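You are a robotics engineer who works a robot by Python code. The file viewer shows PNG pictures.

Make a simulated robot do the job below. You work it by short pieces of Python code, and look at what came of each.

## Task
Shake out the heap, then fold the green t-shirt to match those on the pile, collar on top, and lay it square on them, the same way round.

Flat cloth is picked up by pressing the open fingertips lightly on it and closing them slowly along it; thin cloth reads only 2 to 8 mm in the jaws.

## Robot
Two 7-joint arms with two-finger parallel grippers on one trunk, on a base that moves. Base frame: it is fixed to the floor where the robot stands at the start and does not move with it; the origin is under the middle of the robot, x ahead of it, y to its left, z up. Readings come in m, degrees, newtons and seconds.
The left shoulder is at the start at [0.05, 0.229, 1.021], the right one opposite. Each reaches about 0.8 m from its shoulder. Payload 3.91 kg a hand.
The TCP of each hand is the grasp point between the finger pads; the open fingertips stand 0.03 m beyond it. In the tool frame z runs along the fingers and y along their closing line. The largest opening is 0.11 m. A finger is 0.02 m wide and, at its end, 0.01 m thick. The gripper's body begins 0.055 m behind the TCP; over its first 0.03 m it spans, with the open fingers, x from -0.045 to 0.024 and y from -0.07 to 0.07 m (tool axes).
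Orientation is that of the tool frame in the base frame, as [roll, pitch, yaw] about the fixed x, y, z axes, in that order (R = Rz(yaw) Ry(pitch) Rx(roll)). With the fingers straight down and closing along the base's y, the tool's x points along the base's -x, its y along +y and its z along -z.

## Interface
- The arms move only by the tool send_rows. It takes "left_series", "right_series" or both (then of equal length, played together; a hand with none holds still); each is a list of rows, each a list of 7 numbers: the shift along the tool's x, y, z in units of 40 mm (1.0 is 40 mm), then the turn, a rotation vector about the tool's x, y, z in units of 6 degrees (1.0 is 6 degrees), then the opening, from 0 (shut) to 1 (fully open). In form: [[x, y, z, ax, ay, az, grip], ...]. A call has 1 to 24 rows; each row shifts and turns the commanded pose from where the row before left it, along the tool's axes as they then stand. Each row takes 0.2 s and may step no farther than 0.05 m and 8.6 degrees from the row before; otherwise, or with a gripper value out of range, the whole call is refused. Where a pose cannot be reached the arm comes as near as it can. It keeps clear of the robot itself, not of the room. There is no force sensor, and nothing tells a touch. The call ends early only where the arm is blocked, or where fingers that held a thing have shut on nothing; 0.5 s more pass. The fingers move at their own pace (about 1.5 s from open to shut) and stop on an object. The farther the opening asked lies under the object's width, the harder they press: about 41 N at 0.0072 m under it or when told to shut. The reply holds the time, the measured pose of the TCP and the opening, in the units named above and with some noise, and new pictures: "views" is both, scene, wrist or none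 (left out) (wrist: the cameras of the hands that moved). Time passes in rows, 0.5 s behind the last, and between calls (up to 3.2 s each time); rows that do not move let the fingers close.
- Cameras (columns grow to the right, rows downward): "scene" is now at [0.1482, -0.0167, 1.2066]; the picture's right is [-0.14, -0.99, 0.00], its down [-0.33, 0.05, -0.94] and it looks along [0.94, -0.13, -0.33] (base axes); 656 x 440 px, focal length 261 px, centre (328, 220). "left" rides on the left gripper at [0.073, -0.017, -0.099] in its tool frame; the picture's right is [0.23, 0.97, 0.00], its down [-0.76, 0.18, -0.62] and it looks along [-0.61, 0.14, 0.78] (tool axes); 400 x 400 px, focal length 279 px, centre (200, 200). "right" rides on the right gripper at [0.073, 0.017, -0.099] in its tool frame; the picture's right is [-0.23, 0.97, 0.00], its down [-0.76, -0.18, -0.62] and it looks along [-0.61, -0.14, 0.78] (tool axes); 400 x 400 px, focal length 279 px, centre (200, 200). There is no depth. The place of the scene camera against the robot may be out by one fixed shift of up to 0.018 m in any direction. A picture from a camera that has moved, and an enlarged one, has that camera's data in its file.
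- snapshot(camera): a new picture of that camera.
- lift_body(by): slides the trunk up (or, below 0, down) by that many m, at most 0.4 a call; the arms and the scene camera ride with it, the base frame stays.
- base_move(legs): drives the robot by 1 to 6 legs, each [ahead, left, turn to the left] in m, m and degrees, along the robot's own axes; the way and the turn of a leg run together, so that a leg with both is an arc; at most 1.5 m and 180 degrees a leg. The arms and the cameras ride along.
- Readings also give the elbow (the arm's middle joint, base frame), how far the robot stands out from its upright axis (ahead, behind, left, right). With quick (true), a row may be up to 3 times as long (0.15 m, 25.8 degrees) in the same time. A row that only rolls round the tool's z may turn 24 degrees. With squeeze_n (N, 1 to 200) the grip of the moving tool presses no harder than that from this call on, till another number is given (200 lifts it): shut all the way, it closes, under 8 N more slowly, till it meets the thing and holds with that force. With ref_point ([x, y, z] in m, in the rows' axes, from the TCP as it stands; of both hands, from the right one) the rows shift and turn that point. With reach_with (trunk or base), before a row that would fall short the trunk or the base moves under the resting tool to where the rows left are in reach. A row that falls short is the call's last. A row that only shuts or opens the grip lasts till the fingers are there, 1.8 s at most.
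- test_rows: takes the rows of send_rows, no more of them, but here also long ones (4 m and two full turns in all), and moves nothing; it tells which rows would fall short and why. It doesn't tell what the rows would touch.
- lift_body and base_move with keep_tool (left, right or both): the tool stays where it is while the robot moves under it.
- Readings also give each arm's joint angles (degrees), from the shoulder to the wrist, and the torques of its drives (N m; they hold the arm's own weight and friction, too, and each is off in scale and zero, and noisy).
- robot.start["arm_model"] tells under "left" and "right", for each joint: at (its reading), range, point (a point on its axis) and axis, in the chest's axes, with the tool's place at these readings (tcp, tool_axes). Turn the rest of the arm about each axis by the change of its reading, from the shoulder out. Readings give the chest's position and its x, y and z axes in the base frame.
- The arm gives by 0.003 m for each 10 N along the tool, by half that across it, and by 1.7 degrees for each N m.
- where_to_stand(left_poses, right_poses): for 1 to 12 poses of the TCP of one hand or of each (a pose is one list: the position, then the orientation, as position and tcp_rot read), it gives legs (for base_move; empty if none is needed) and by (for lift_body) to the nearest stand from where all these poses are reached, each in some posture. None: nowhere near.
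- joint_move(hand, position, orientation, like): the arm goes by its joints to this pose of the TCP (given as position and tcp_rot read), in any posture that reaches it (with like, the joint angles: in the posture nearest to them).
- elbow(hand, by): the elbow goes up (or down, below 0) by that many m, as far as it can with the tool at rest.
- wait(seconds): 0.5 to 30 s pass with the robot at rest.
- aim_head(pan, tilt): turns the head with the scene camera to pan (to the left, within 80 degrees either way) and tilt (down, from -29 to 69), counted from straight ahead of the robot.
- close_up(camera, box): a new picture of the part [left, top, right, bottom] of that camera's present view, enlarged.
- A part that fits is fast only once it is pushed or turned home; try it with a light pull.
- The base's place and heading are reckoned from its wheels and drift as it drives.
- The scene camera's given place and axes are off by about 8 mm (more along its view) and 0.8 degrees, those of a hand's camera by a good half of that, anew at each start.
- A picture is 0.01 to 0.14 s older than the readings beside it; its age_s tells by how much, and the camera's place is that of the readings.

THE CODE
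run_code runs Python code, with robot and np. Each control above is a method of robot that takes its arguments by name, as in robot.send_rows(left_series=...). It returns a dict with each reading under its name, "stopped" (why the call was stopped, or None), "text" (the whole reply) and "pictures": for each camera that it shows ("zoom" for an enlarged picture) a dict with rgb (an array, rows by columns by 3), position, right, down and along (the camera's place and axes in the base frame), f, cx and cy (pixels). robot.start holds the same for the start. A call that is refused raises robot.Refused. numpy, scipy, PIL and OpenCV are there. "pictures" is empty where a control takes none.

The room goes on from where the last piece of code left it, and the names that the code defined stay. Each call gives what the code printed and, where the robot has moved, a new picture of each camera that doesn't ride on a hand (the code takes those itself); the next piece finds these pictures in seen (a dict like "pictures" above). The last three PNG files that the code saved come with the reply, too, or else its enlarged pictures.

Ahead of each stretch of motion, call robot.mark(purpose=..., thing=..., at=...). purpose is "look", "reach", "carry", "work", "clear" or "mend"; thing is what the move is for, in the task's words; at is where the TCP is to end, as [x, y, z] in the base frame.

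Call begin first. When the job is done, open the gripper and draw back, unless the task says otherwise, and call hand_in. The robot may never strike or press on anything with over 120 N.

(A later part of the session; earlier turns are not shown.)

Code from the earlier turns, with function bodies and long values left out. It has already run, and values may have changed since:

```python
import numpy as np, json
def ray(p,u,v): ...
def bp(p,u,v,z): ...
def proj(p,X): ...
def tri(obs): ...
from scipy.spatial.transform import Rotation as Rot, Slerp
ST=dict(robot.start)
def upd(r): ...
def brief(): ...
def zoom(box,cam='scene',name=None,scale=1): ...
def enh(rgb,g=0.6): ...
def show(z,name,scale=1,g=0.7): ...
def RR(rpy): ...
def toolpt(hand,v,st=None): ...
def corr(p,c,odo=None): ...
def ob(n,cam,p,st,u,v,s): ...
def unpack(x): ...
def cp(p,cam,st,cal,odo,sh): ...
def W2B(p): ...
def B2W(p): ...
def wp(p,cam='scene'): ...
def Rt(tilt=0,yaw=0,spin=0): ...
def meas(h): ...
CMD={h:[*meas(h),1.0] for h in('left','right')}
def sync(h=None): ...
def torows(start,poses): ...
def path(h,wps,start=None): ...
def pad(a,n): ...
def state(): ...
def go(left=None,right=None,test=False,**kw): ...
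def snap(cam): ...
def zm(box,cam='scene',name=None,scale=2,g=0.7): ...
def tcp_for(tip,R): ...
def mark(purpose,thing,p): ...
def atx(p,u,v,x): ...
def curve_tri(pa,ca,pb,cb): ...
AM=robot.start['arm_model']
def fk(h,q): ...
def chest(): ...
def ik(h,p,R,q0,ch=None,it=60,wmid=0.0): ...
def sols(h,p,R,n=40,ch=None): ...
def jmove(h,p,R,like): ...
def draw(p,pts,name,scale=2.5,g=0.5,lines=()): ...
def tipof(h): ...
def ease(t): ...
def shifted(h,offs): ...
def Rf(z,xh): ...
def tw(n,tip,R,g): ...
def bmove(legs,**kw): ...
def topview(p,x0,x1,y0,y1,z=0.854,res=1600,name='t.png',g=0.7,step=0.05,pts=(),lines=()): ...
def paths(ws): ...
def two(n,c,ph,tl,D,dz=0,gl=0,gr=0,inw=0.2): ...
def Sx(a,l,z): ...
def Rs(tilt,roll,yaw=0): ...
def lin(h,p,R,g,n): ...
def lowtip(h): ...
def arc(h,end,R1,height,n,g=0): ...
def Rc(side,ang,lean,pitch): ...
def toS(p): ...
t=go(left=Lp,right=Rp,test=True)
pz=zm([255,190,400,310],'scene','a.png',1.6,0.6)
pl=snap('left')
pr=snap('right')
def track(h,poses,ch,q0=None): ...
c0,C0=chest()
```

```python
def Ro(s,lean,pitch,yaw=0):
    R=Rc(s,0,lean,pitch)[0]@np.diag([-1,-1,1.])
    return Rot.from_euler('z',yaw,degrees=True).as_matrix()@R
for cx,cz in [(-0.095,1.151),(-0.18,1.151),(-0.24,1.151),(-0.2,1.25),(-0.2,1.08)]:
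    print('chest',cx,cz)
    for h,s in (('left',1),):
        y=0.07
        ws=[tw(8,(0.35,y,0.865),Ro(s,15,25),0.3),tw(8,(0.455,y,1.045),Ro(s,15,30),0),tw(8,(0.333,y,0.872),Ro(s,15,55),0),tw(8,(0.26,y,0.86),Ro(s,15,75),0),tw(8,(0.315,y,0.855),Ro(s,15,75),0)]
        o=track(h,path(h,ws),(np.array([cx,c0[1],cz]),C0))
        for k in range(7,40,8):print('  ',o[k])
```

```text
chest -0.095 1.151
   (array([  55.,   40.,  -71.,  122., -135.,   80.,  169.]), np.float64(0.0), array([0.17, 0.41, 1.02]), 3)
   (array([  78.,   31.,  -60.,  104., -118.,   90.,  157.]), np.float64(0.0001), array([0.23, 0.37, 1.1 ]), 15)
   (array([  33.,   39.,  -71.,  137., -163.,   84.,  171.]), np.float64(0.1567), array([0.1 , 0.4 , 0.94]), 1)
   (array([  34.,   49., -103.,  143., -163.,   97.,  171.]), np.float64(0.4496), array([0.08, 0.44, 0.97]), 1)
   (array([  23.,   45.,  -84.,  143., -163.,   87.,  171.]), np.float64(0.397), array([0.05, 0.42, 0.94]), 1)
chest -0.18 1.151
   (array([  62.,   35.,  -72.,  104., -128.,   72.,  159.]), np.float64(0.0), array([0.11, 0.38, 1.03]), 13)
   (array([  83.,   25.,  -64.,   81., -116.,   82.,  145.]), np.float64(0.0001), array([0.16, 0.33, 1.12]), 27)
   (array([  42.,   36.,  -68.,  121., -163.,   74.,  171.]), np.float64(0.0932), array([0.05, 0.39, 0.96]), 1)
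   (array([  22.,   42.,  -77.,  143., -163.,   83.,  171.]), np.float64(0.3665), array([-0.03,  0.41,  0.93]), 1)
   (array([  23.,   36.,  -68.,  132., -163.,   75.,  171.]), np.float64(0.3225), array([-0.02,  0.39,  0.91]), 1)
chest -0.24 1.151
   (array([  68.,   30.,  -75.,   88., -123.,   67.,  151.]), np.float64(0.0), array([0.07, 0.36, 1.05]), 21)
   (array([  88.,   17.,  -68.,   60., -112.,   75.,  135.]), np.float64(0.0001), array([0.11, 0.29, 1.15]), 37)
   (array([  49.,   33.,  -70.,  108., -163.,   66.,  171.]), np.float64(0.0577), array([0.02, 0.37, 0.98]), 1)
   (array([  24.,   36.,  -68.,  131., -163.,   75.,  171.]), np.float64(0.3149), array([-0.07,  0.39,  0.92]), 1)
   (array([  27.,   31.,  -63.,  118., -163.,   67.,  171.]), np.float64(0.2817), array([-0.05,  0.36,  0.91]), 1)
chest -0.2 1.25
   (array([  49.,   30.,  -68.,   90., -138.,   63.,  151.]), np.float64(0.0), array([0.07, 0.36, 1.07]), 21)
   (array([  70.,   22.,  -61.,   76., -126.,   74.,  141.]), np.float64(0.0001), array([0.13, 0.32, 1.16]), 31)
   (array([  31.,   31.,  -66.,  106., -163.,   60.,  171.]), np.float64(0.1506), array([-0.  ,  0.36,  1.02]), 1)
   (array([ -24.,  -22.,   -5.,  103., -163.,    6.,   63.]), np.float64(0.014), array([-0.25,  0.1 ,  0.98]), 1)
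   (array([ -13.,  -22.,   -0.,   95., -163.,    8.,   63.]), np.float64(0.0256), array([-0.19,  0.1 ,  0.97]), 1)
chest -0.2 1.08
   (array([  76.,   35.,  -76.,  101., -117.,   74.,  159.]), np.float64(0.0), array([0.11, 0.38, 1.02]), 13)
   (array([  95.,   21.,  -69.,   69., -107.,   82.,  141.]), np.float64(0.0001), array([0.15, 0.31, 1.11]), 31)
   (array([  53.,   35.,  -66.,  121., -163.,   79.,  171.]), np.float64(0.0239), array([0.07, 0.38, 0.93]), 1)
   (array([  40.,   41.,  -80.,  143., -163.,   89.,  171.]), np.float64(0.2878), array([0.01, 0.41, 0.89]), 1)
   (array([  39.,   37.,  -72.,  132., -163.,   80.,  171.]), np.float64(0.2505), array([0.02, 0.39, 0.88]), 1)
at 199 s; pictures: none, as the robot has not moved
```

```python
for cx,cz in [(-0.095,1.151),(-0.17,1.151),(-0.17,1.08)]:
  for ang,lean,pit in [(-20,15,45),(-30,10,50),(-35,10,55),(-45,0,55),(-45,0,70),(-30,0,50),(-20,25,45),(-55,0,65)]:
    h,s='left',1;y=0.07
    ws=[tw(8,(0.35,y,0.865),Rc(s,-15,20,25)[0],0.3),tw(8,(0.455,y,1.045),Rc(s,-15,20,30)[0],0),tw(8,(0.32,y,0.865),Rc(s,ang,lean,pit)[0],0)]
    o=track(h,path(h,ws),(np.array([cx,c0[1],cz]),C0))
    R=Rc(s,ang,lean,pit)[0]
    print(cx,cz,(ang,lean,pit),o[-1],'z',R[:,2].round(2),'y',R[:,1].round(2))
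```

```text
-0.095 1.151 (-20, 15, 45) (array([  65.,   53.,  -96.,  134., -161.,   56.,   -4.]), np.float64(0.0001), array([0.14, 0.45, 1.06]), 3) z [ 0.6  -0.41 -0.68] y [-0.73  0.07 -0.68]
-0.095 1.151 (-30, 10, 50) (array([  54.,   56.,  -87.,  134., -163.,   50.,  -19.]), np.float64(0.0041), array([0.11, 0.46, 1.04]), 1) z [ 0.61 -0.48 -0.63] y [-0.62  0.21 -0.75]
-0.095 1.151 (-35, 10, 55) (array([  36.,   57.,  -69.,  133., -163.,   43.,  -33.]), np.float64(0.0032), array([0.07, 0.47, 1.01]), 1) z [ 0.61 -0.55 -0.56] y [-0.55  0.21 -0.81]
-0.095 1.151 (-45, 0, 55) (array([  50.,   60.,  -83.,  132., -163.,   38.,  -40.]), np.float64(0.0006), array([0.09, 0.48, 1.04]), 1) z [ 0.58 -0.58 -0.57] y [-0.41  0.41 -0.82]
-0.095 1.151 (-45, 0, 70) (array([   4.,   51.,  -41.,  128., -163.,   23.,  -66.]), np.float64(0.0003), array([-0.01,  0.45,  0.95]), 1) z [ 0.66 -0.66 -0.34] y [-0.24  0.24 -0.94]
-0.095 1.151 (-30, 0, 50) (array([  52.,   52.,  -85.,  135., -163.,   62.,  -24.]), np.float64(0.0331), array([0.12, 0.45, 1.03]), 1) z [ 0.66 -0.38 -0.64] y [-0.56  0.32 -0.77]
-0.095 1.151 (-20, 25, 45) (array([  59.,   58.,  -90.,  133., -159.,   44.,   -3.]), np.float64(0.0001), array([0.12, 0.47, 1.06]), 5) z [ 0.56 -0.52 -0.64] y [-0.77 -0.04 -0.64]
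-0.095 1.151 (-55, 0, 65) (array([  43.,   64.,  -80.,  125., -163.,   15.,  -49.]), np.float64(0.0003), array([0.07, 0.49, 1.04]), 1) z [ 0.52 -0.74 -0.42] y [-0.24  0.35 -0.91]
-0.17 1.151 (-20, 15, 45) (array([  67.,   49.,  -91.,  120., -150.,   49.,  -14.]), np.float64(0.0001), array([0.08, 0.44, 1.07]), 14) z [ 0.6  -0.41 -0.68] y [-0.73  0.07 -0.68]
-0.17 1.151 (-30, 10, 50) (array([  64.,   51.,  -89.,  120., -153.,   42.,  -25.]), np.float64(0.0001), array([0.07, 0.45, 1.06]), 11) z [ 0.61 -0.48 -0.63] y [-0.62  0.21 -0.75]
-0.17 1.151 (-35, 10, 55) (array([  58.,   54.,  -86.,  119., -156.,   34.,  -29.]), np.float64(0.0001), array([0.05, 0.46, 1.05]), 8) z [ 0.61 -0.55 -0.56] y [-0.55  0.21 -0.81]
-0.17 1.151 (-45, 0, 55) (array([  60.,   54.,  -87.,  118., -150.,   31.,  -47.]), np.float64(0.0001), array([0.06, 0.46, 1.05]), 14) z [ 0.58 -0.58 -0.57] y [-0.41  0.41 -0.82]
-0.17 1.151 (-45, 0, 70) (array([  30.,   52.,  -60.,  115., -163.,   18.,  -54.]), np.float64(0.0002), array([-0.01,  0.45,  0.98]), 1) z [ 0.66 -0.66 -0.34] y [-0.24  0.24 -0.94]
-0.17 1.151 (-30, 0, 50) (array([  67.,   48.,  -94.,  122., -160.,   51.,  -23.]), np.float64(0.0001), array([0.09, 0.44, 1.06]), 4) z [ 0.66 -0.38 -0.64] y [-0.56  0.32 -0.77]
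-0.17 1.151 (-20, 25, 45) (array([  62.,   52.,  -87.,  118., -145.,   39.,  -15.]), np.float64(0.0001), array([0.07, 0.45, 1.06]), 19) z [ 0.56 -0.52 -0.64] y [-0.77 -0.04 -0.64]
-0.17 1.151 (-55, 0, 65) (array([  55.,   57.,  -84.,  111., -131.,   10.,  -75.]), np.float64(0.0001), array([0.04, 0.47, 1.04]), 33) z [ 0.52 -0.74 -0.42] y [-0.24  0.35 -0.91]
-0.17 1.08 (-20, 15, 45) (array([  76.,   51.,  -88.,  125., -138.,   55.,  -17.]), np.float64(0.0001), array([0.09, 0.45, 1.03]), 19) z [ 0.6  -0.41 -0.68] y [-0.73  0.07 -0.68]
-0.17 1.08 (-30, 10, 50) (array([  73.,   53.,  -86.,  125., -140.,   48.,  -29.]), np.float64(0.0001), array([0.08, 0.45, 1.02]), 19) z [ 0.61 -0.48 -0.63] y [-0.62  0.21 -0.75]
-0.17 1.08 (-35, 10, 55) (array([  68.,   56.,  -84.,  125., -143.,   40.,  -33.]), np.float64(0.0001), array([0.06, 0.46, 1.01]), 19) z [ 0.61 -0.55 -0.56] y [-0.55  0.21 -0.81]
-0.17 1.08 (-45, 0, 55) (array([  69.,   56.,  -84.,  124., -137.,   38.,  -52.]), np.float64(0.0001), array([0.06, 0.47, 1.01]), 20) z [ 0.58 -0.58 -0.57] y [-0.41  0.41 -0.82]
-0.17 1.08 (-45, 0, 70) (array([  50.,   59.,  -73.,  124., -163.,   24.,  -40.]), np.float64(0.0003), array([0.02, 0.47, 0.97]), 1) z [ 0.66 -0.66 -0.34] y [-0.24  0.24 -0.94]
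-0.17 1.08 (-30, 0, 50) (array([  76.,   50.,  -91.,  127., -147.,   56.,  -27.]), np.float64(0.0001), array([0.09, 0.44, 1.03]), 17) z [ 0.66 -0.38 -0.64] y [-0.56  0.32 -0.77]
-0.17 1.08 (-20, 25, 45) (array([  71.,   54.,  -84.,  123., -133.,   45.,  -18.]), np.float64(0.0001), array([0.07, 0.46, 1.02]), 21) z [ 0.56 -0.52 -0.64] y [-0.77 -0.04 -0.64]
-0.17 1.08 (-55, 0, 65) (array([  61.,   60.,  -80.,  118., -121.,   19.,  -78.]), np.float64(0.0001), array([0.04, 0.48, 1.  ]), 26) z [ 0.52 -0.74 -0.42] y [-0.24  0.35 -0.91]
at 199 s; pictures: none, as the robot has not moved
```

```python
zl=zm([185,0,305,120],'left','a.png',1.5,0.6)
zr=zm([90,0,210,120],'right','b.png',1.5,0.6)
zs=zm([272,245,384,305],'scene','c.png',2,0.5)
print(zl['rgb'].shape,zs['rgb'].shape)
```

```text
(400, 400, 3) (440, 656, 3)
at 199 s; pictures: a.png, b.png, c.png
```

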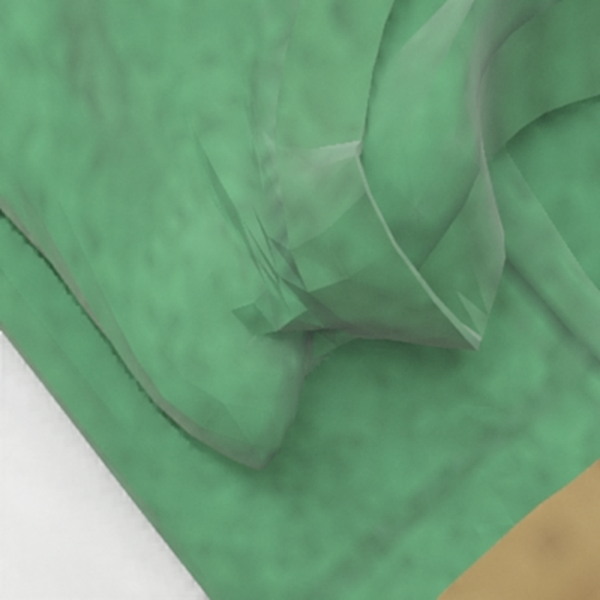

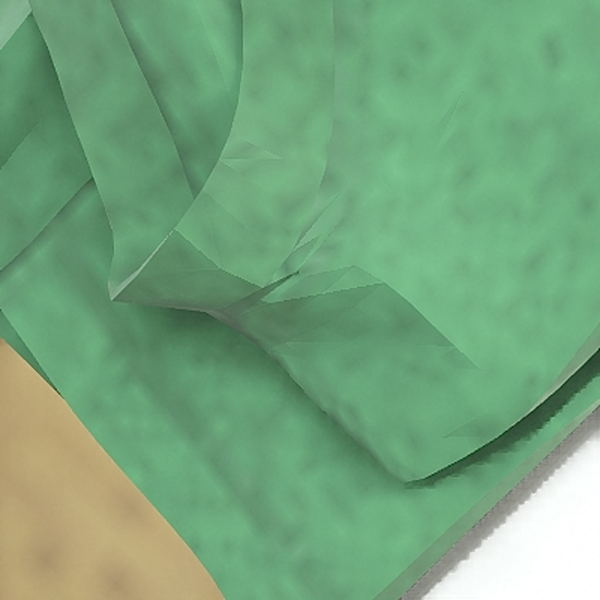

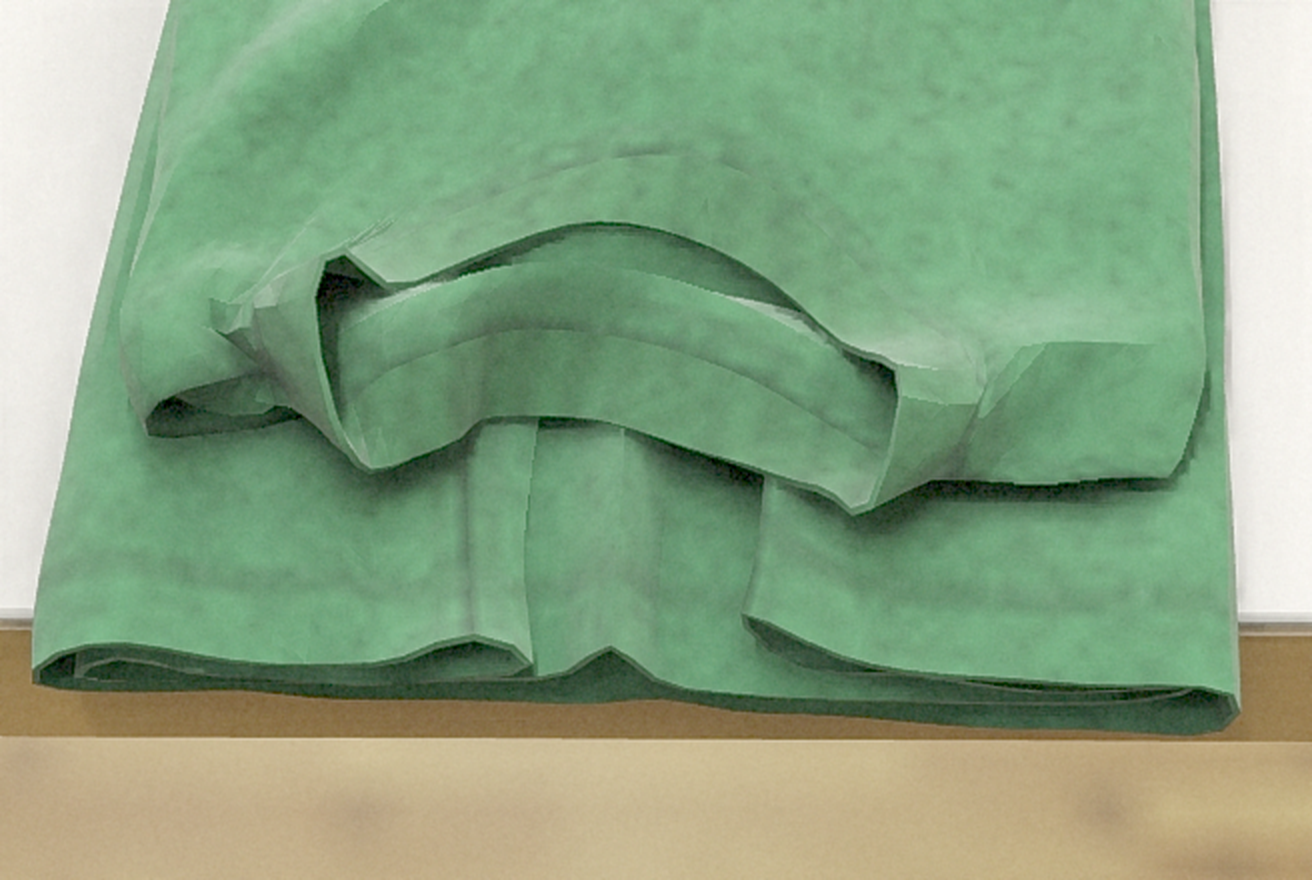

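```python
for nm,z_,a,b in [('Lcorner',zl,(262,468),(150,436)),('Lspike',zl,(232,310),(210,298)),('Lcollar tip',zl,(480,349),(368,470)),('Lcollar top',zl,(358,142),(328,258)),('Rcorner',zr,(410,484),(1172,476)),('Rridge',zr,(358,266),(1040,344)),('Rridge2',zr,(475,366),(1160,345)),('Rcollar tip',zr,(112,300),(858,514))]:
    print(nm,tri([(z_,a[0]/1.5,a[1]/1.5),(zs,b[0]/2,b[1]/2)]))
print(ST['trunk travel left (down, up)'])
```

```text
Lcorner (array([0.34  , 0.0713, 0.8688]), [array([-2.6,  7.3]), array([ 4.6, -2.7])])
Lspike (array([0.36  , 0.0628, 0.8795]), [array([-2.2,  7.2]), array([ 3.7, -2.6])])
Lcollar tip (array([0.3305, 0.0353, 0.8724]), [array([-1.6,  4.1]), array([ 2.3, -1.8])])
Lcollar top (array([0.3625, 0.041 , 0.8893]), [array([-5.6, 20.3]), array([ 8.5, -7.3])])
Rcorner (array([ 0.3372, -0.094 ,  0.8614]), [array([2. , 5.8]), array([-3.8, -2.3])])
Rridge (array([ 0.3547, -0.0718,  0.8752]), [array([ 3.5, 12.4]), array([-6.3, -4.8])])
Rridge2 (array([ 0.3569, -0.0928,  0.8713]), [array([2.7, 9.1]), array([-5.2, -3.4])])
Rcollar tip (array([ 0.3256, -0.0418,  0.8677]), [array([1.9, 5.2]), array([-2.9, -2.3])])
[-0.371, 0.132]
at 199 s; pictures: none, as the robot has not moved
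```

```python
RL,nL=Rc(1,-10,15,12);RR,nR=Rc(-1,-10,15,12)
def padpose(N,R,w,g=None):
    "pose with the near finger's pad edge at N and opening w"
    c=R[:,1]*np.sign(R[0,1]+R[2,1]);return (np.array(N)+c*w/2-0.03*R[:,2],R,w/0.11 if g is None else g)
NL=np.array([0.326,0.077,0.864]);NR=np.array([0.324,-0.092,0.8642])
hl=padpose(NL+[0,0,0.035],RL,0.038);hr=padpose(NR+[0,0,0.035],RR,0.038)
mark('reach','green t-shirt (shoulder corners)',hl[0])
r=bmove([[-0.10,0,0]],keep_tool='both');state()
for h in('left','right'):CMD[h][2]=0.25
A=path('left',[(8,*hl)]);B=path('right',[(8,*hr)])
t=go(A,B,test=True)
if 'every row' in t['text']:
    go(A,B);state()
    zl=snap('left');zr=snap('right');zs=zm([272,205,384,280],'scene','c.png',1.6,0.5)
    show(zl,'a.png',2.2,0.6);show(zr,'b.png',2.2,0.6)
```

```text
Traceback (most recent call last):
  File "code88", line 8, in <module>
    r=bmove([[-0.10,0,0]],keep_tool='both');state()
  File "code40", line 3, in bmove
    c0,C0=chest();r=upd(robot.base_move(legs=legs,**kw));sync()
                                                         ~~~~^^
  File "code12", line 19, in sync
    for k in ([h] if h else ('left','right')): CMD[k][0],CMD[k][1]=meas(k)
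                                                                   ~~~~^^^
  File "code12", line 16, in meas
    def meas(h): return B2W(ST[h+'_position']),Q.T@RR(ST[h+'_tcp_rot'])
                                                   ~~^^^^^^^^^^^^^^^^^^
TypeError: 'numpy.ndarray' object is not callable
at 202 s; pictures: scene
```

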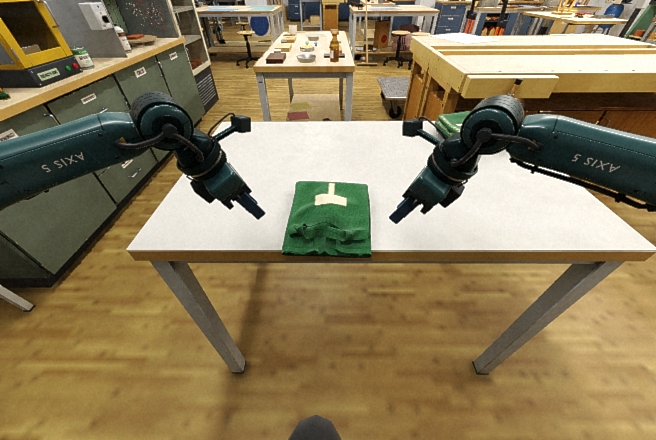

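```python
RpL,RpR=RL,RR
def RR(e): return Rot.from_euler('xyz',e,degrees=True).as_matrix()
sync();state()
for h in('left','right'):CMD[h][2]=0.25
wl=path('left',[(8,*hl)]);wr=path('right',[(8,*hr)])
t=go(wl,wr,test=True)
if 'every row' in t['text']:
    go(wl,wr);state()
    zl=snap('left');zr=snap('right');zs=zm([278,195,378,262],'scene','c.png',1.6,0.5)
    show(zl,'a.png',2.2,0.6);show(zr,'b.png',2.2,0.6)
```

```text
left pos [0.3284 0.1344 0.9772] err [0. 0. 0.] rot err 0.0 open 0.0272 q [81.8, 45.9, -79.2, 99.2, -93.9, 70.7, -2.3] elbow [0.0869 0.4277 1.1211]
right pos [ 0.3215 -0.1559  0.9771] err [0. 0. 0.] rot err 0.0 open 0.0272 q [84.4, 46.4, -82.8, 100.1, -92.2, 68.4, -2.4] elbow [ 0.0783 -0.4494  1.1301]
t 202.0 stopped None chest [-0.1951 -0.0075  1.1501] head -0.3277088961502468 out [0.57, 0.3, 0.51, 0.5]
every row is in reach
left pos [0.3392 0.0837 0.9313] err [-0.5  0.3  0.1] rot err 0.3 open 0.038 q [80.6, 33.9, -83.7, 89.5, -95.8, 71.9, -43.2] elbow [0.1234 0.3745 1.108 ]
right pos [ 0.3369 -0.0981  0.9314] err [-0.8  0.2  0. ] rot err 0.1 open 0.0364 q [82.8, 32.6, -86.8, 89.1, -94.6, 70.1, -42.8] elbow [ 0.1209 -0.3897  1.117 ]
t 204.2 stopped None chest [-0.1954 -0.0075  1.1501] head -0.3277088961502468 out [0.58, 0.3, 0.45, 0.44]
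at 204 s; pictures: scene, c.png, a.png, b.png
```

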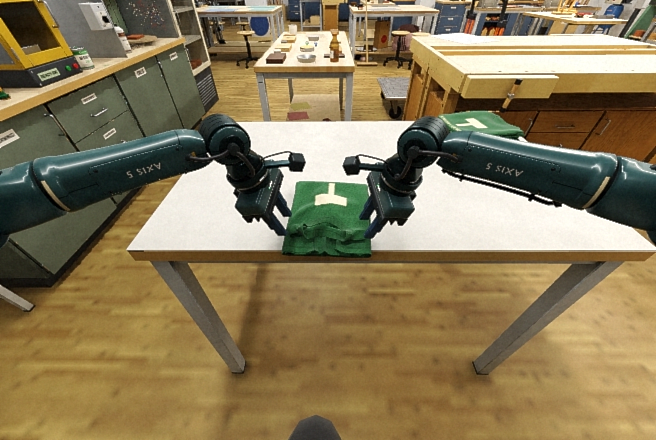

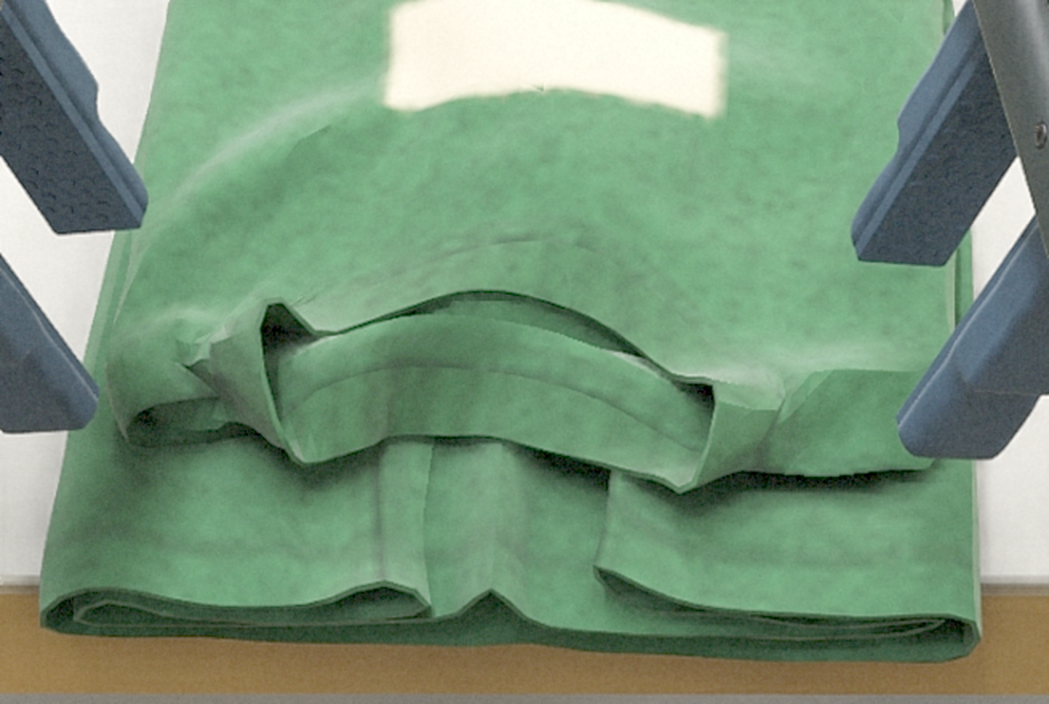

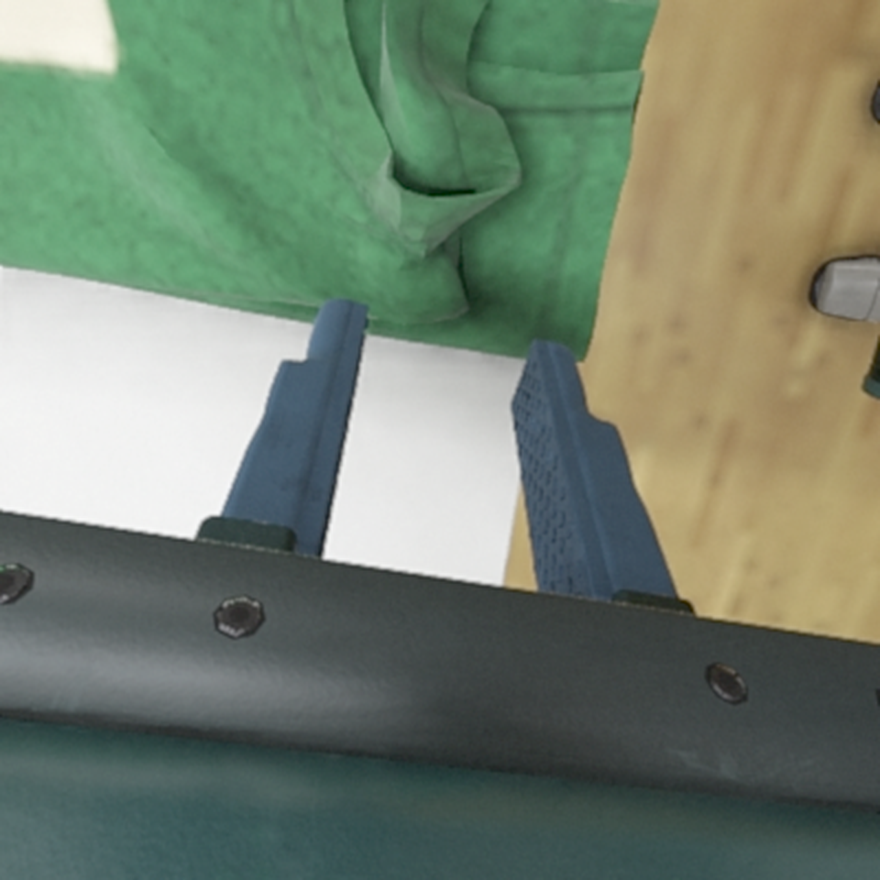

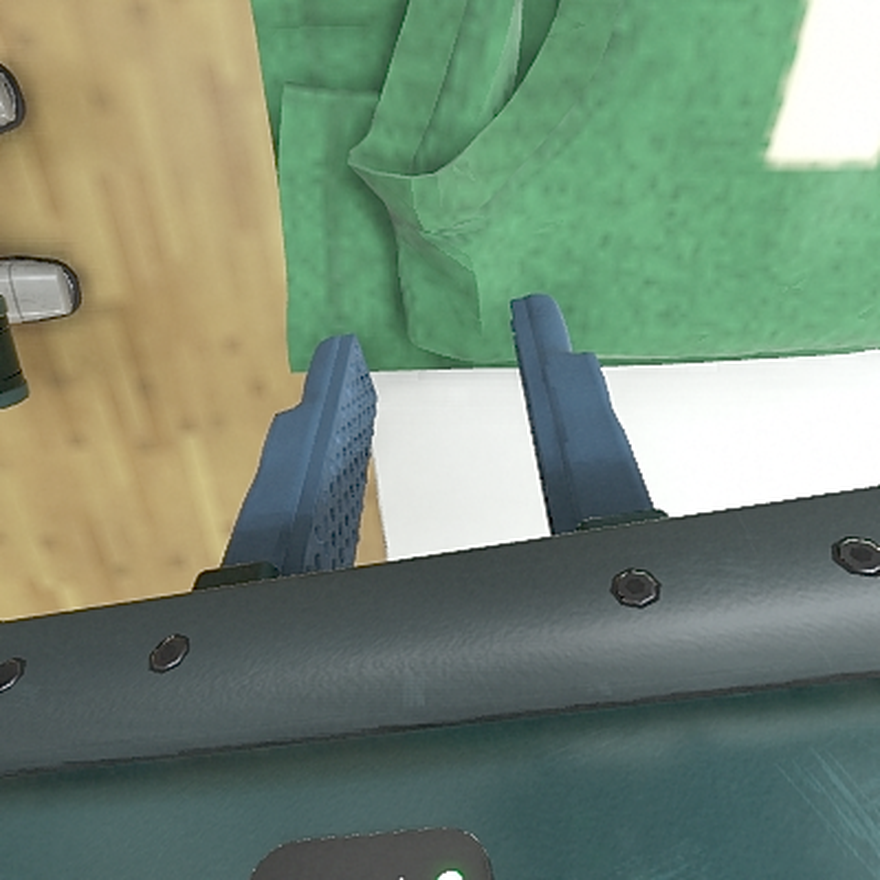

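```python
for nm,z_,a,b in [('Lcorner',zl,(468,311),(128,444)),('Lspike',zl,(412,262),(176,343)),('Lcollar tip',zl,(521,178),(303,463)),('Lhem',zl,(583,360),(42,622)),('Lflap',zl,(642,72),(428,608)),('Rcorner',zr,(408,344),(932,466)),('Rcollar tip',zr,(348,160),(683,491)),('Rhem',zr,(289,371),(979,640)),('Rflap',zr,(284,87),(596,570))]:
    print(nm,tri([(z_,a[0]/2.2,a[1]/2.2),(zs,b[0]/1.6,b[1]/1.6)]))
def fing(p,R,w):
    out=[]
    for sy in(-1,1):
        out.append([p+0.03*R[:,2]+sy*w/2*R[:,1]+sx*0.01*R[:,0] for sx in(-1,1)])
    return out
for h,z_,N,R,nm in(('left',zl,NL,RpL,'a.png'),('right',zr,NR,RpR,'b.png')):
    draw(z_,[],nm,2.2,0.6,lines=fing(CMD[h][0],R,ST[h+'_opening'])+fing(padpose(N,R,0.038)[0],R,0.038))
```

```text
Lcorner (array([0.3421, 0.073 , 0.8629]), [array([-0.3,  2.5]), array([4.8, 0.5])])
Lspike (array([0.3573, 0.0611, 0.8782]), [array([-0.1,  6.1]), array([10.2,  0.1])])
Lcollar tip (array([0.3317, 0.0354, 0.8685]), [array([-0. ,  2.3]), array([ 3.7, -0.5])])
Lhem (array([0.3046, 0.0873, 0.8492]), [array([-0.6,  3.4]), array([7.3, 1.1])])
Lflap (array([0.304 , 0.0079, 0.8556]), [array([-0.1,  4.8]), array([ 7.1, -2. ])])
Rcorner (array([ 0.3366, -0.0954,  0.8619]), [array([-0.1, -0.4]), array([ 0.8, -0.2])])
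Rcollar tip (array([ 0.3264, -0.0427,  0.8651]), [array([-0., -1.]), array([1.6, 0.2])])
Rhem (array([ 0.2982, -0.1016,  0.8514]), [array([-0. , -0.2]), array([ 0.3, -0.1])])
Rflap (array([ 0.3121, -0.0238,  0.857 ]), [array([0. , 0.6]), array([-0.8, -0.2])])
at 204 s; pictures: a.png, b.png
```

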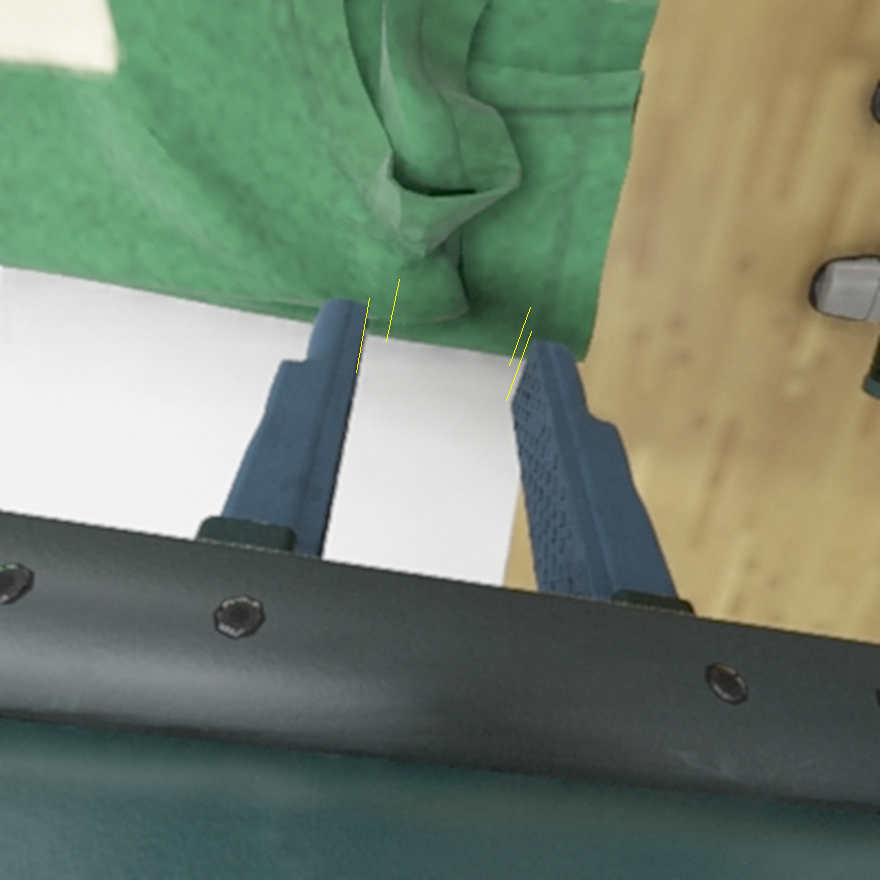

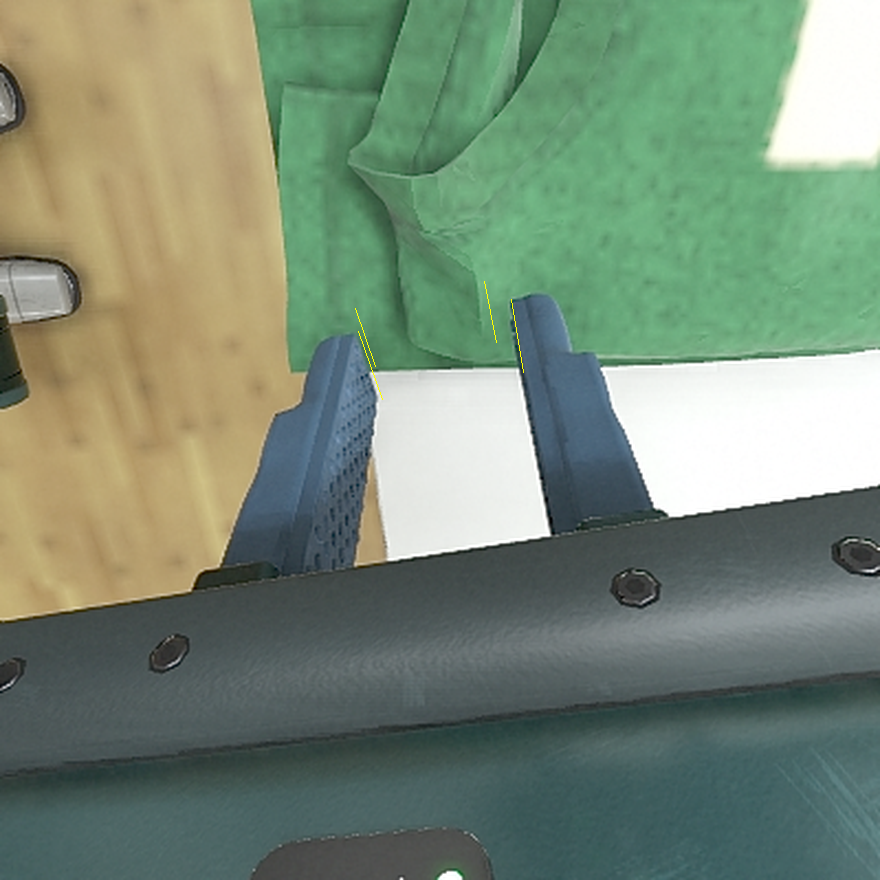

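```python
NL=np.array([0.327,0.077,0.8628]);NR=np.array([0.324,-0.092,0.8640])
seq={}
for h,N,R,n in(('left',NL,RpL,nL),('right',NR,RpR,nR)):
    a=padpose(N,R,0.038);b=padpose(N+n*0.033+[0,0,0.002],R,0.004,0)
    w=path(h,[(4,*a)]);w+=[(a[0]+(b[0]-a[0])*k/5,R,a[2]*(1-k/5)) for k in range(1,6)];w+=[w[-1]]*3
    seq[h]=w
mark('reach','green t-shirt (shoulder corners)',seq['left'][-1][0])
go(seq['left'],seq['right']);state()
if min(ST['left_opening'],ST['right_opening'])>0.0012:
    mark('work','green t-shirt (re-lay the top half)',CMD['left'][0]+[0.02,0,0.05])
    go(path('left',[(4,CMD['left'][0]+[0.012,0.001,0.05],None,0)]),path('right',[(4,CMD['right'][0]+[0.012,-0.001,0.05],None,0)]));state()
zs=zm([273,190,383,264],'scene','c.png',1.6,0.5)
```

```text
left pos [0.3559 0.0801 0.8935] err [-0.7  0.5 -0. ] rot err 0.4 open 0.0016 q [77.2, 31.0, -84.9, 83.5, -98.0, 68.0, -46.3] elbow [0.1271 0.3609 1.091 ]
right pos [ 0.353  -0.0941  0.8949] err [-0.6  0.5  0.2] rot err 0.2 open 0.0024 q [79.3, 29.6, -87.8, 82.9, -96.2, 66.8, -46.0] elbow [ 0.1265 -0.3751  1.099 ]
t 206.6 stopped None chest [-0.1955 -0.0076  1.1501] head -0.3277088961502468 out [0.6, 0.3, 0.44, 0.43]
left pos [0.3682 0.0807 0.9443] err [-0.4  0.1  0.8] rot err 0.3 open 0.0016 q [81.9, 30.1, -82.3, 81.4, -94.3, 73.3, -47.6] elbow [0.1338 0.3572 1.1131]
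right pos [ 0.3649 -0.0959  0.9453] err [-0.7 -0.3  0.6] rot err 0.2 open 0.0024 q [83.9, 28.9, -85.2, 81.1, -92.5, 72.0, -47.4] elbow [ 0.1308 -0.3715  1.1219]
t 207.9 stopped None chest [-0.1953 -0.0076  1.1501] head -0.3277088961502468 out [0.61, 0.3, 0.44, 0.43]
at 208 s; pictures: scene, c.png
```

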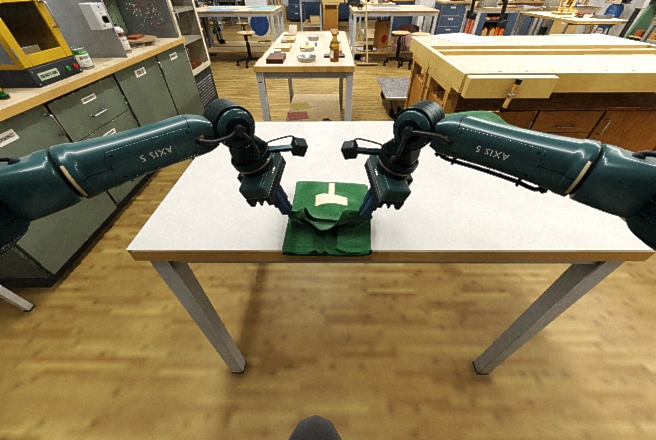

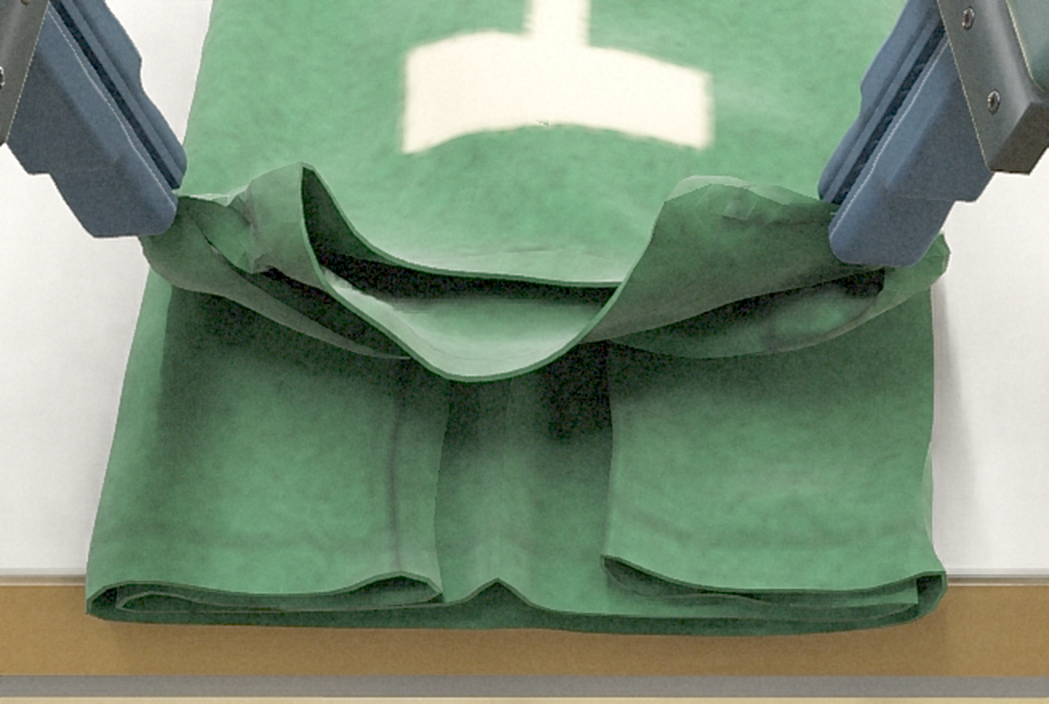

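```python
zl=zm([110,30,290,210],'left','a.png',2,0.6);zr=zm([110,30,290,210],'right','b.png',2,0.6)
print(tipof('left'),tipof('right'))
```

```text
[0.3734 0.072  0.9152] [ 0.3704 -0.087   0.9164]
at 209 s; pictures: a.png, b.png
```

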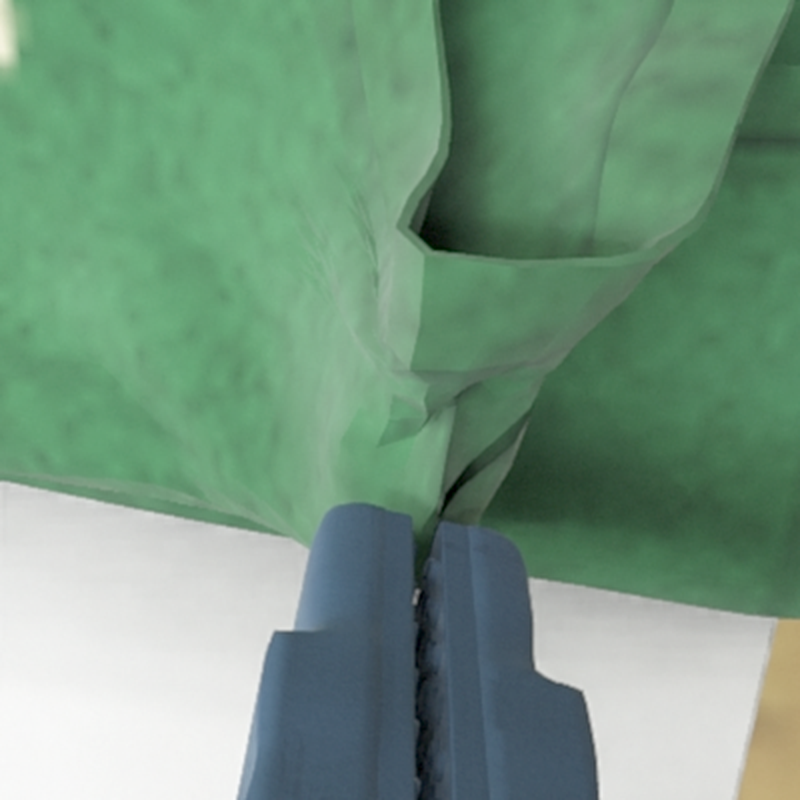

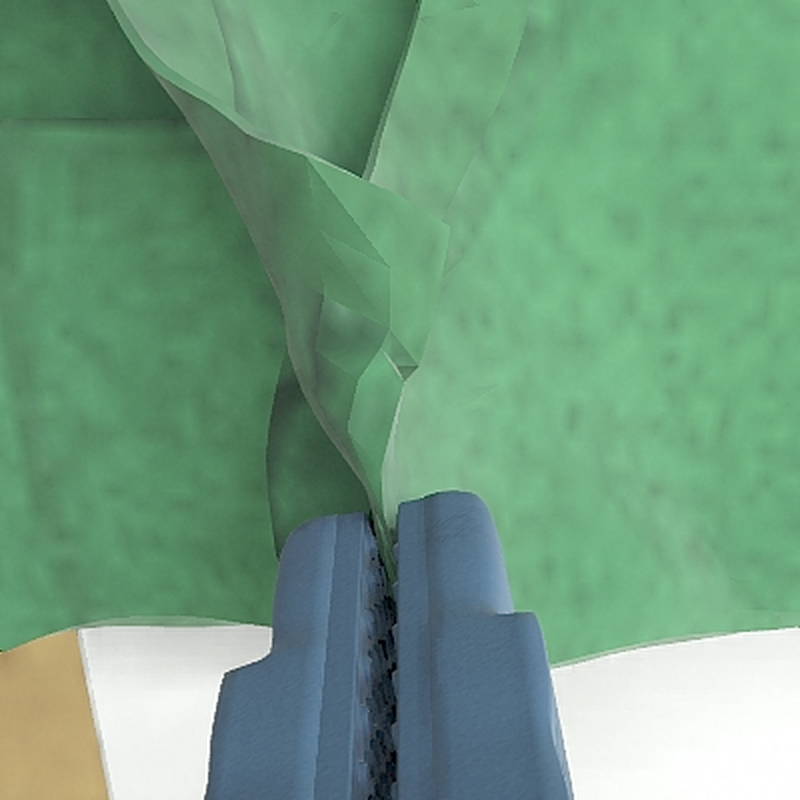

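```python
R1L=Rc(1,-8,15,12)[0];R1R=Rc(-1,-12,15,12)[0]
wl=path('left',[tw(4,(0.41,0.072,0.99),R1L,0),tw(5,(0.452,0.069,1.055),R1L,0)])
wr=path('right',[tw(4,(0.406,-0.093,0.99),R1R,0),tw(5,(0.445,-0.099,1.055),R1R,0)])
mark('work','green t-shirt (re-lay the top half)',wl[-1][0])
t=go(wl,wr,test=True)
if 'every row' in t['text']:
    go(wl,wr);state()
    zs=zm([245,130,415,264],'scene','c.png',1.6,0.5)
    zl=snap('left');zr=snap('right');show(zl,'a.png',2.2,0.6);show(zr,'b.png',2.2,0.6)
```

```text
every row is in reach
left pos [0.4453 0.0771 1.0842] err [-1.6 -0.3  0.9] rot err 0.2 open 0.0016 q [96.5, 14.1, -77.4, 47.4, -87.3, 87.4, -61.9] elbow [0.1599 0.2748 1.1891]
right pos [ 0.4395 -0.1072  1.0837] err [-1.   0.5  0.4] rot err 0.3 open 0.0024 q [97.1, 15.2, -79.2, 47.7, -83.7, 87.2, -67.1] elbow [ 0.1535 -0.3014  1.1911]
t 210.9 stopped None chest [-0.1954 -0.0075  1.1501] head -0.3277088961502468 out [0.69, 0.3, 0.36, 0.36]
at 212 s; pictures: scene, c.png, a.png, b.png
```

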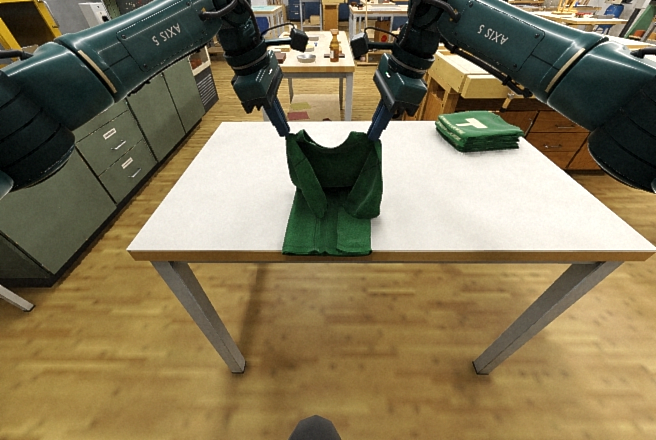

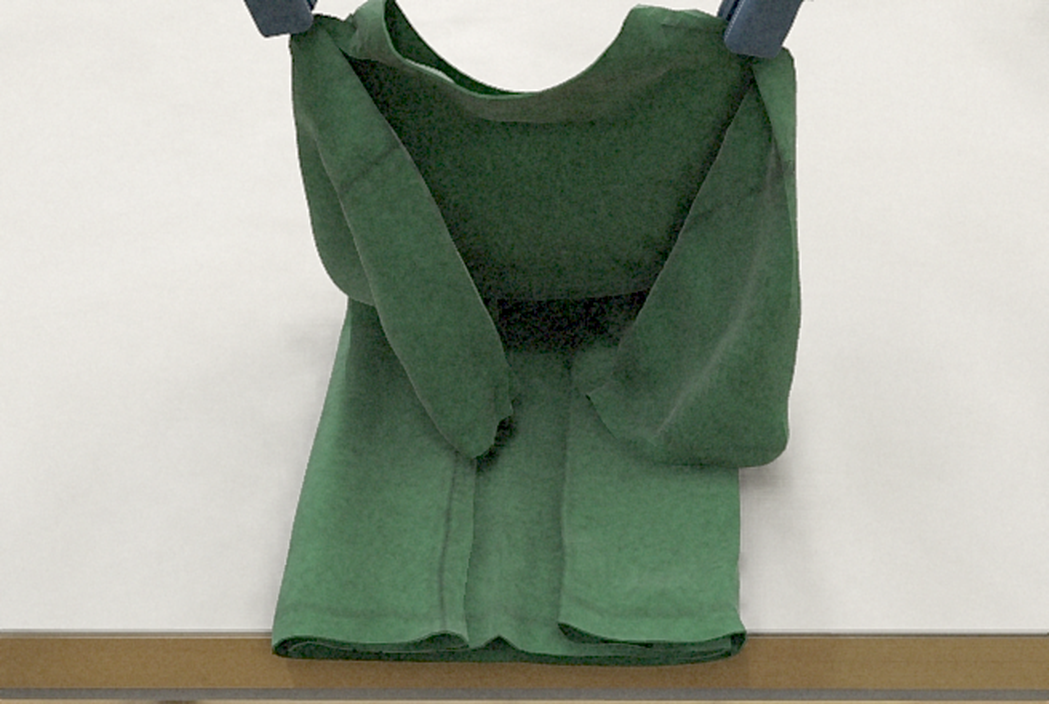

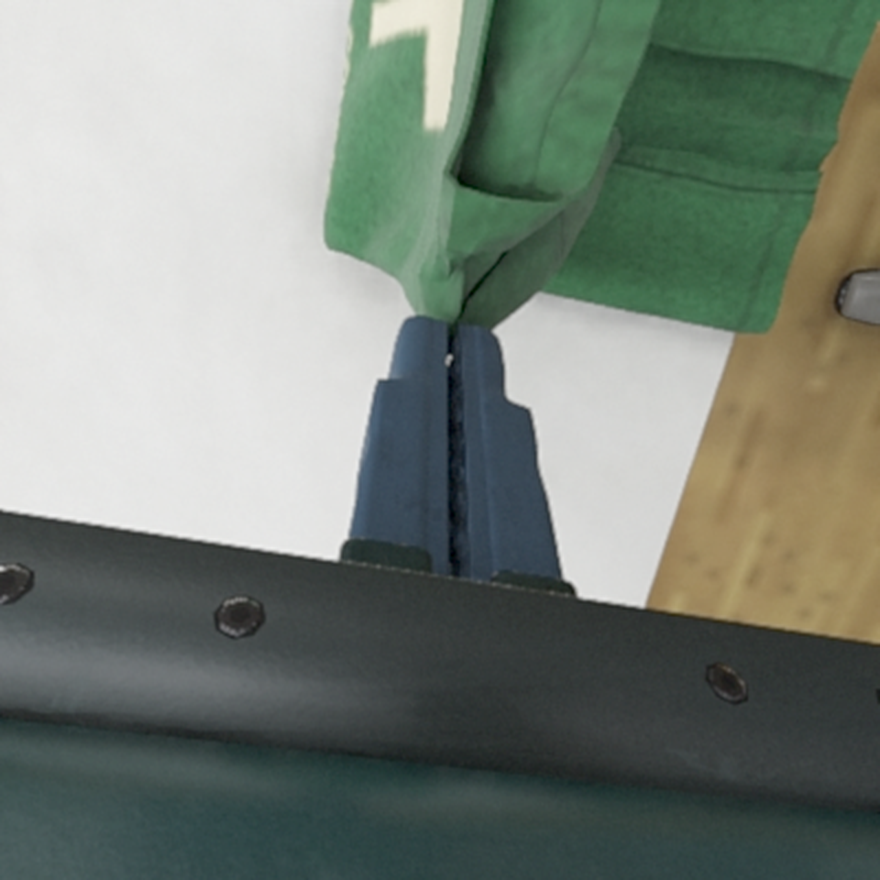

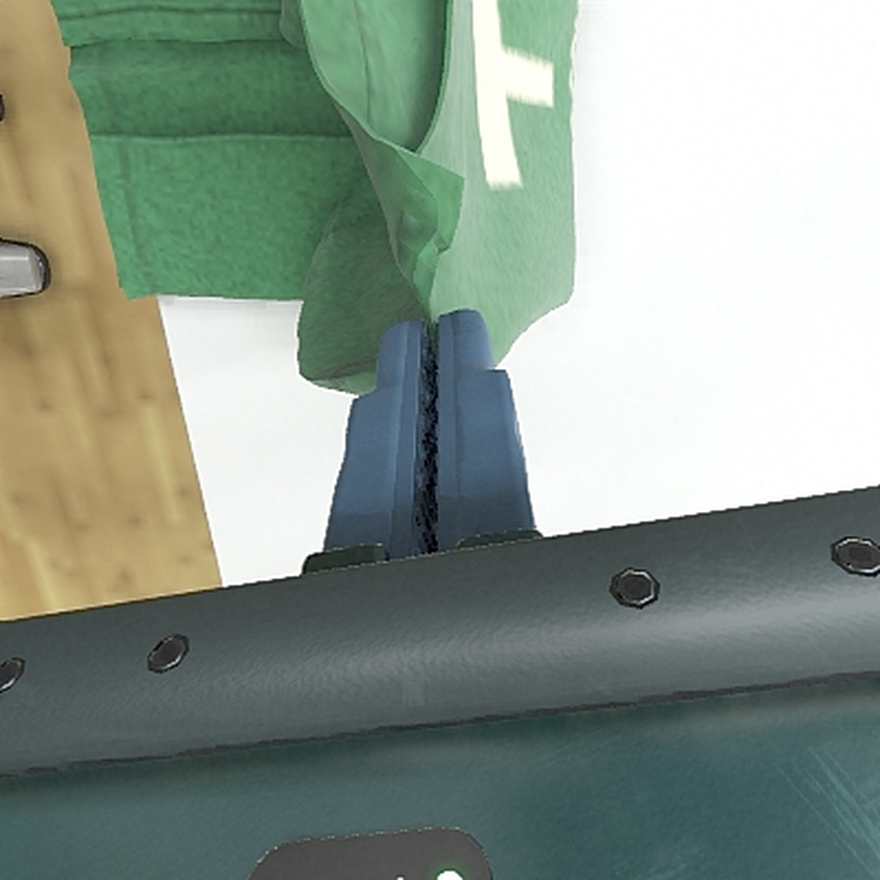

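```python
print('R sleeve corner',tri([(zr,300/2.2,372/2.2),(zs,778/1.6,458/1.6)]))
print('L sleeve tip',tri([(zl,615/2.2,130/2.2),(zs,482/1.6,455/1.6)]))
print('R hem',tri([(zr,125/2.2,296/2.2),(zs,743/1.6,640/1.6)]))
print('L hem',tri([(zl,770/2.2,330/2.2),(zs,274/1.6,645/1.6)]))
print('handle end',tri([(zl,372/2.2,22/2.2),(zr,553/2.2,84/2.2)]))
print('fold',bp(zl,327/2.2,240/2.2,0.875),bp(zr,574/2.2,295/2.2,0.875),bp(zl,347/2.2,60/2.2,0.875),bp(zr,577/2.2,60/2.2,0.875))
zs2=zm([275,150,400,234],'scene','c.png',1.8,0.4)
zr2=zm([100,40,280,220],'right','b.png',2,0.5)
```

```text
R sleeve corner (array([ 0.3898, -0.1337,  0.8814]), [array([-0.7, -7.4]), array([12.1, -1.8])])
L sleeve tip (array([0.4031, 0.0023, 0.8704]), [array([-0.4,  3.2]), array([ 4.1, -0.5])])
R hem (array([ 0.3039, -0.1005,  0.8579]), [array([0.1, 1.4]), array([-2.4,  0.1])])
L hem (array([0.3011, 0.0837, 0.8583]), [array([-0.6,  3.2]), array([5.8, 0.4])])
handle end (array([ 0.5123, -0.0223,  0.9172]), [array([-2.3, -0.8]), array([-2.2, -0.1])])
fold [0.5361 0.0675 0.875 ] [ 0.5387 -0.1165  0.875 ] [ 0.5317 -0.0139  0.875 ] [ 0.5391 -0.0067  0.875 ]
at 212 s; pictures: c.png, b.png
```

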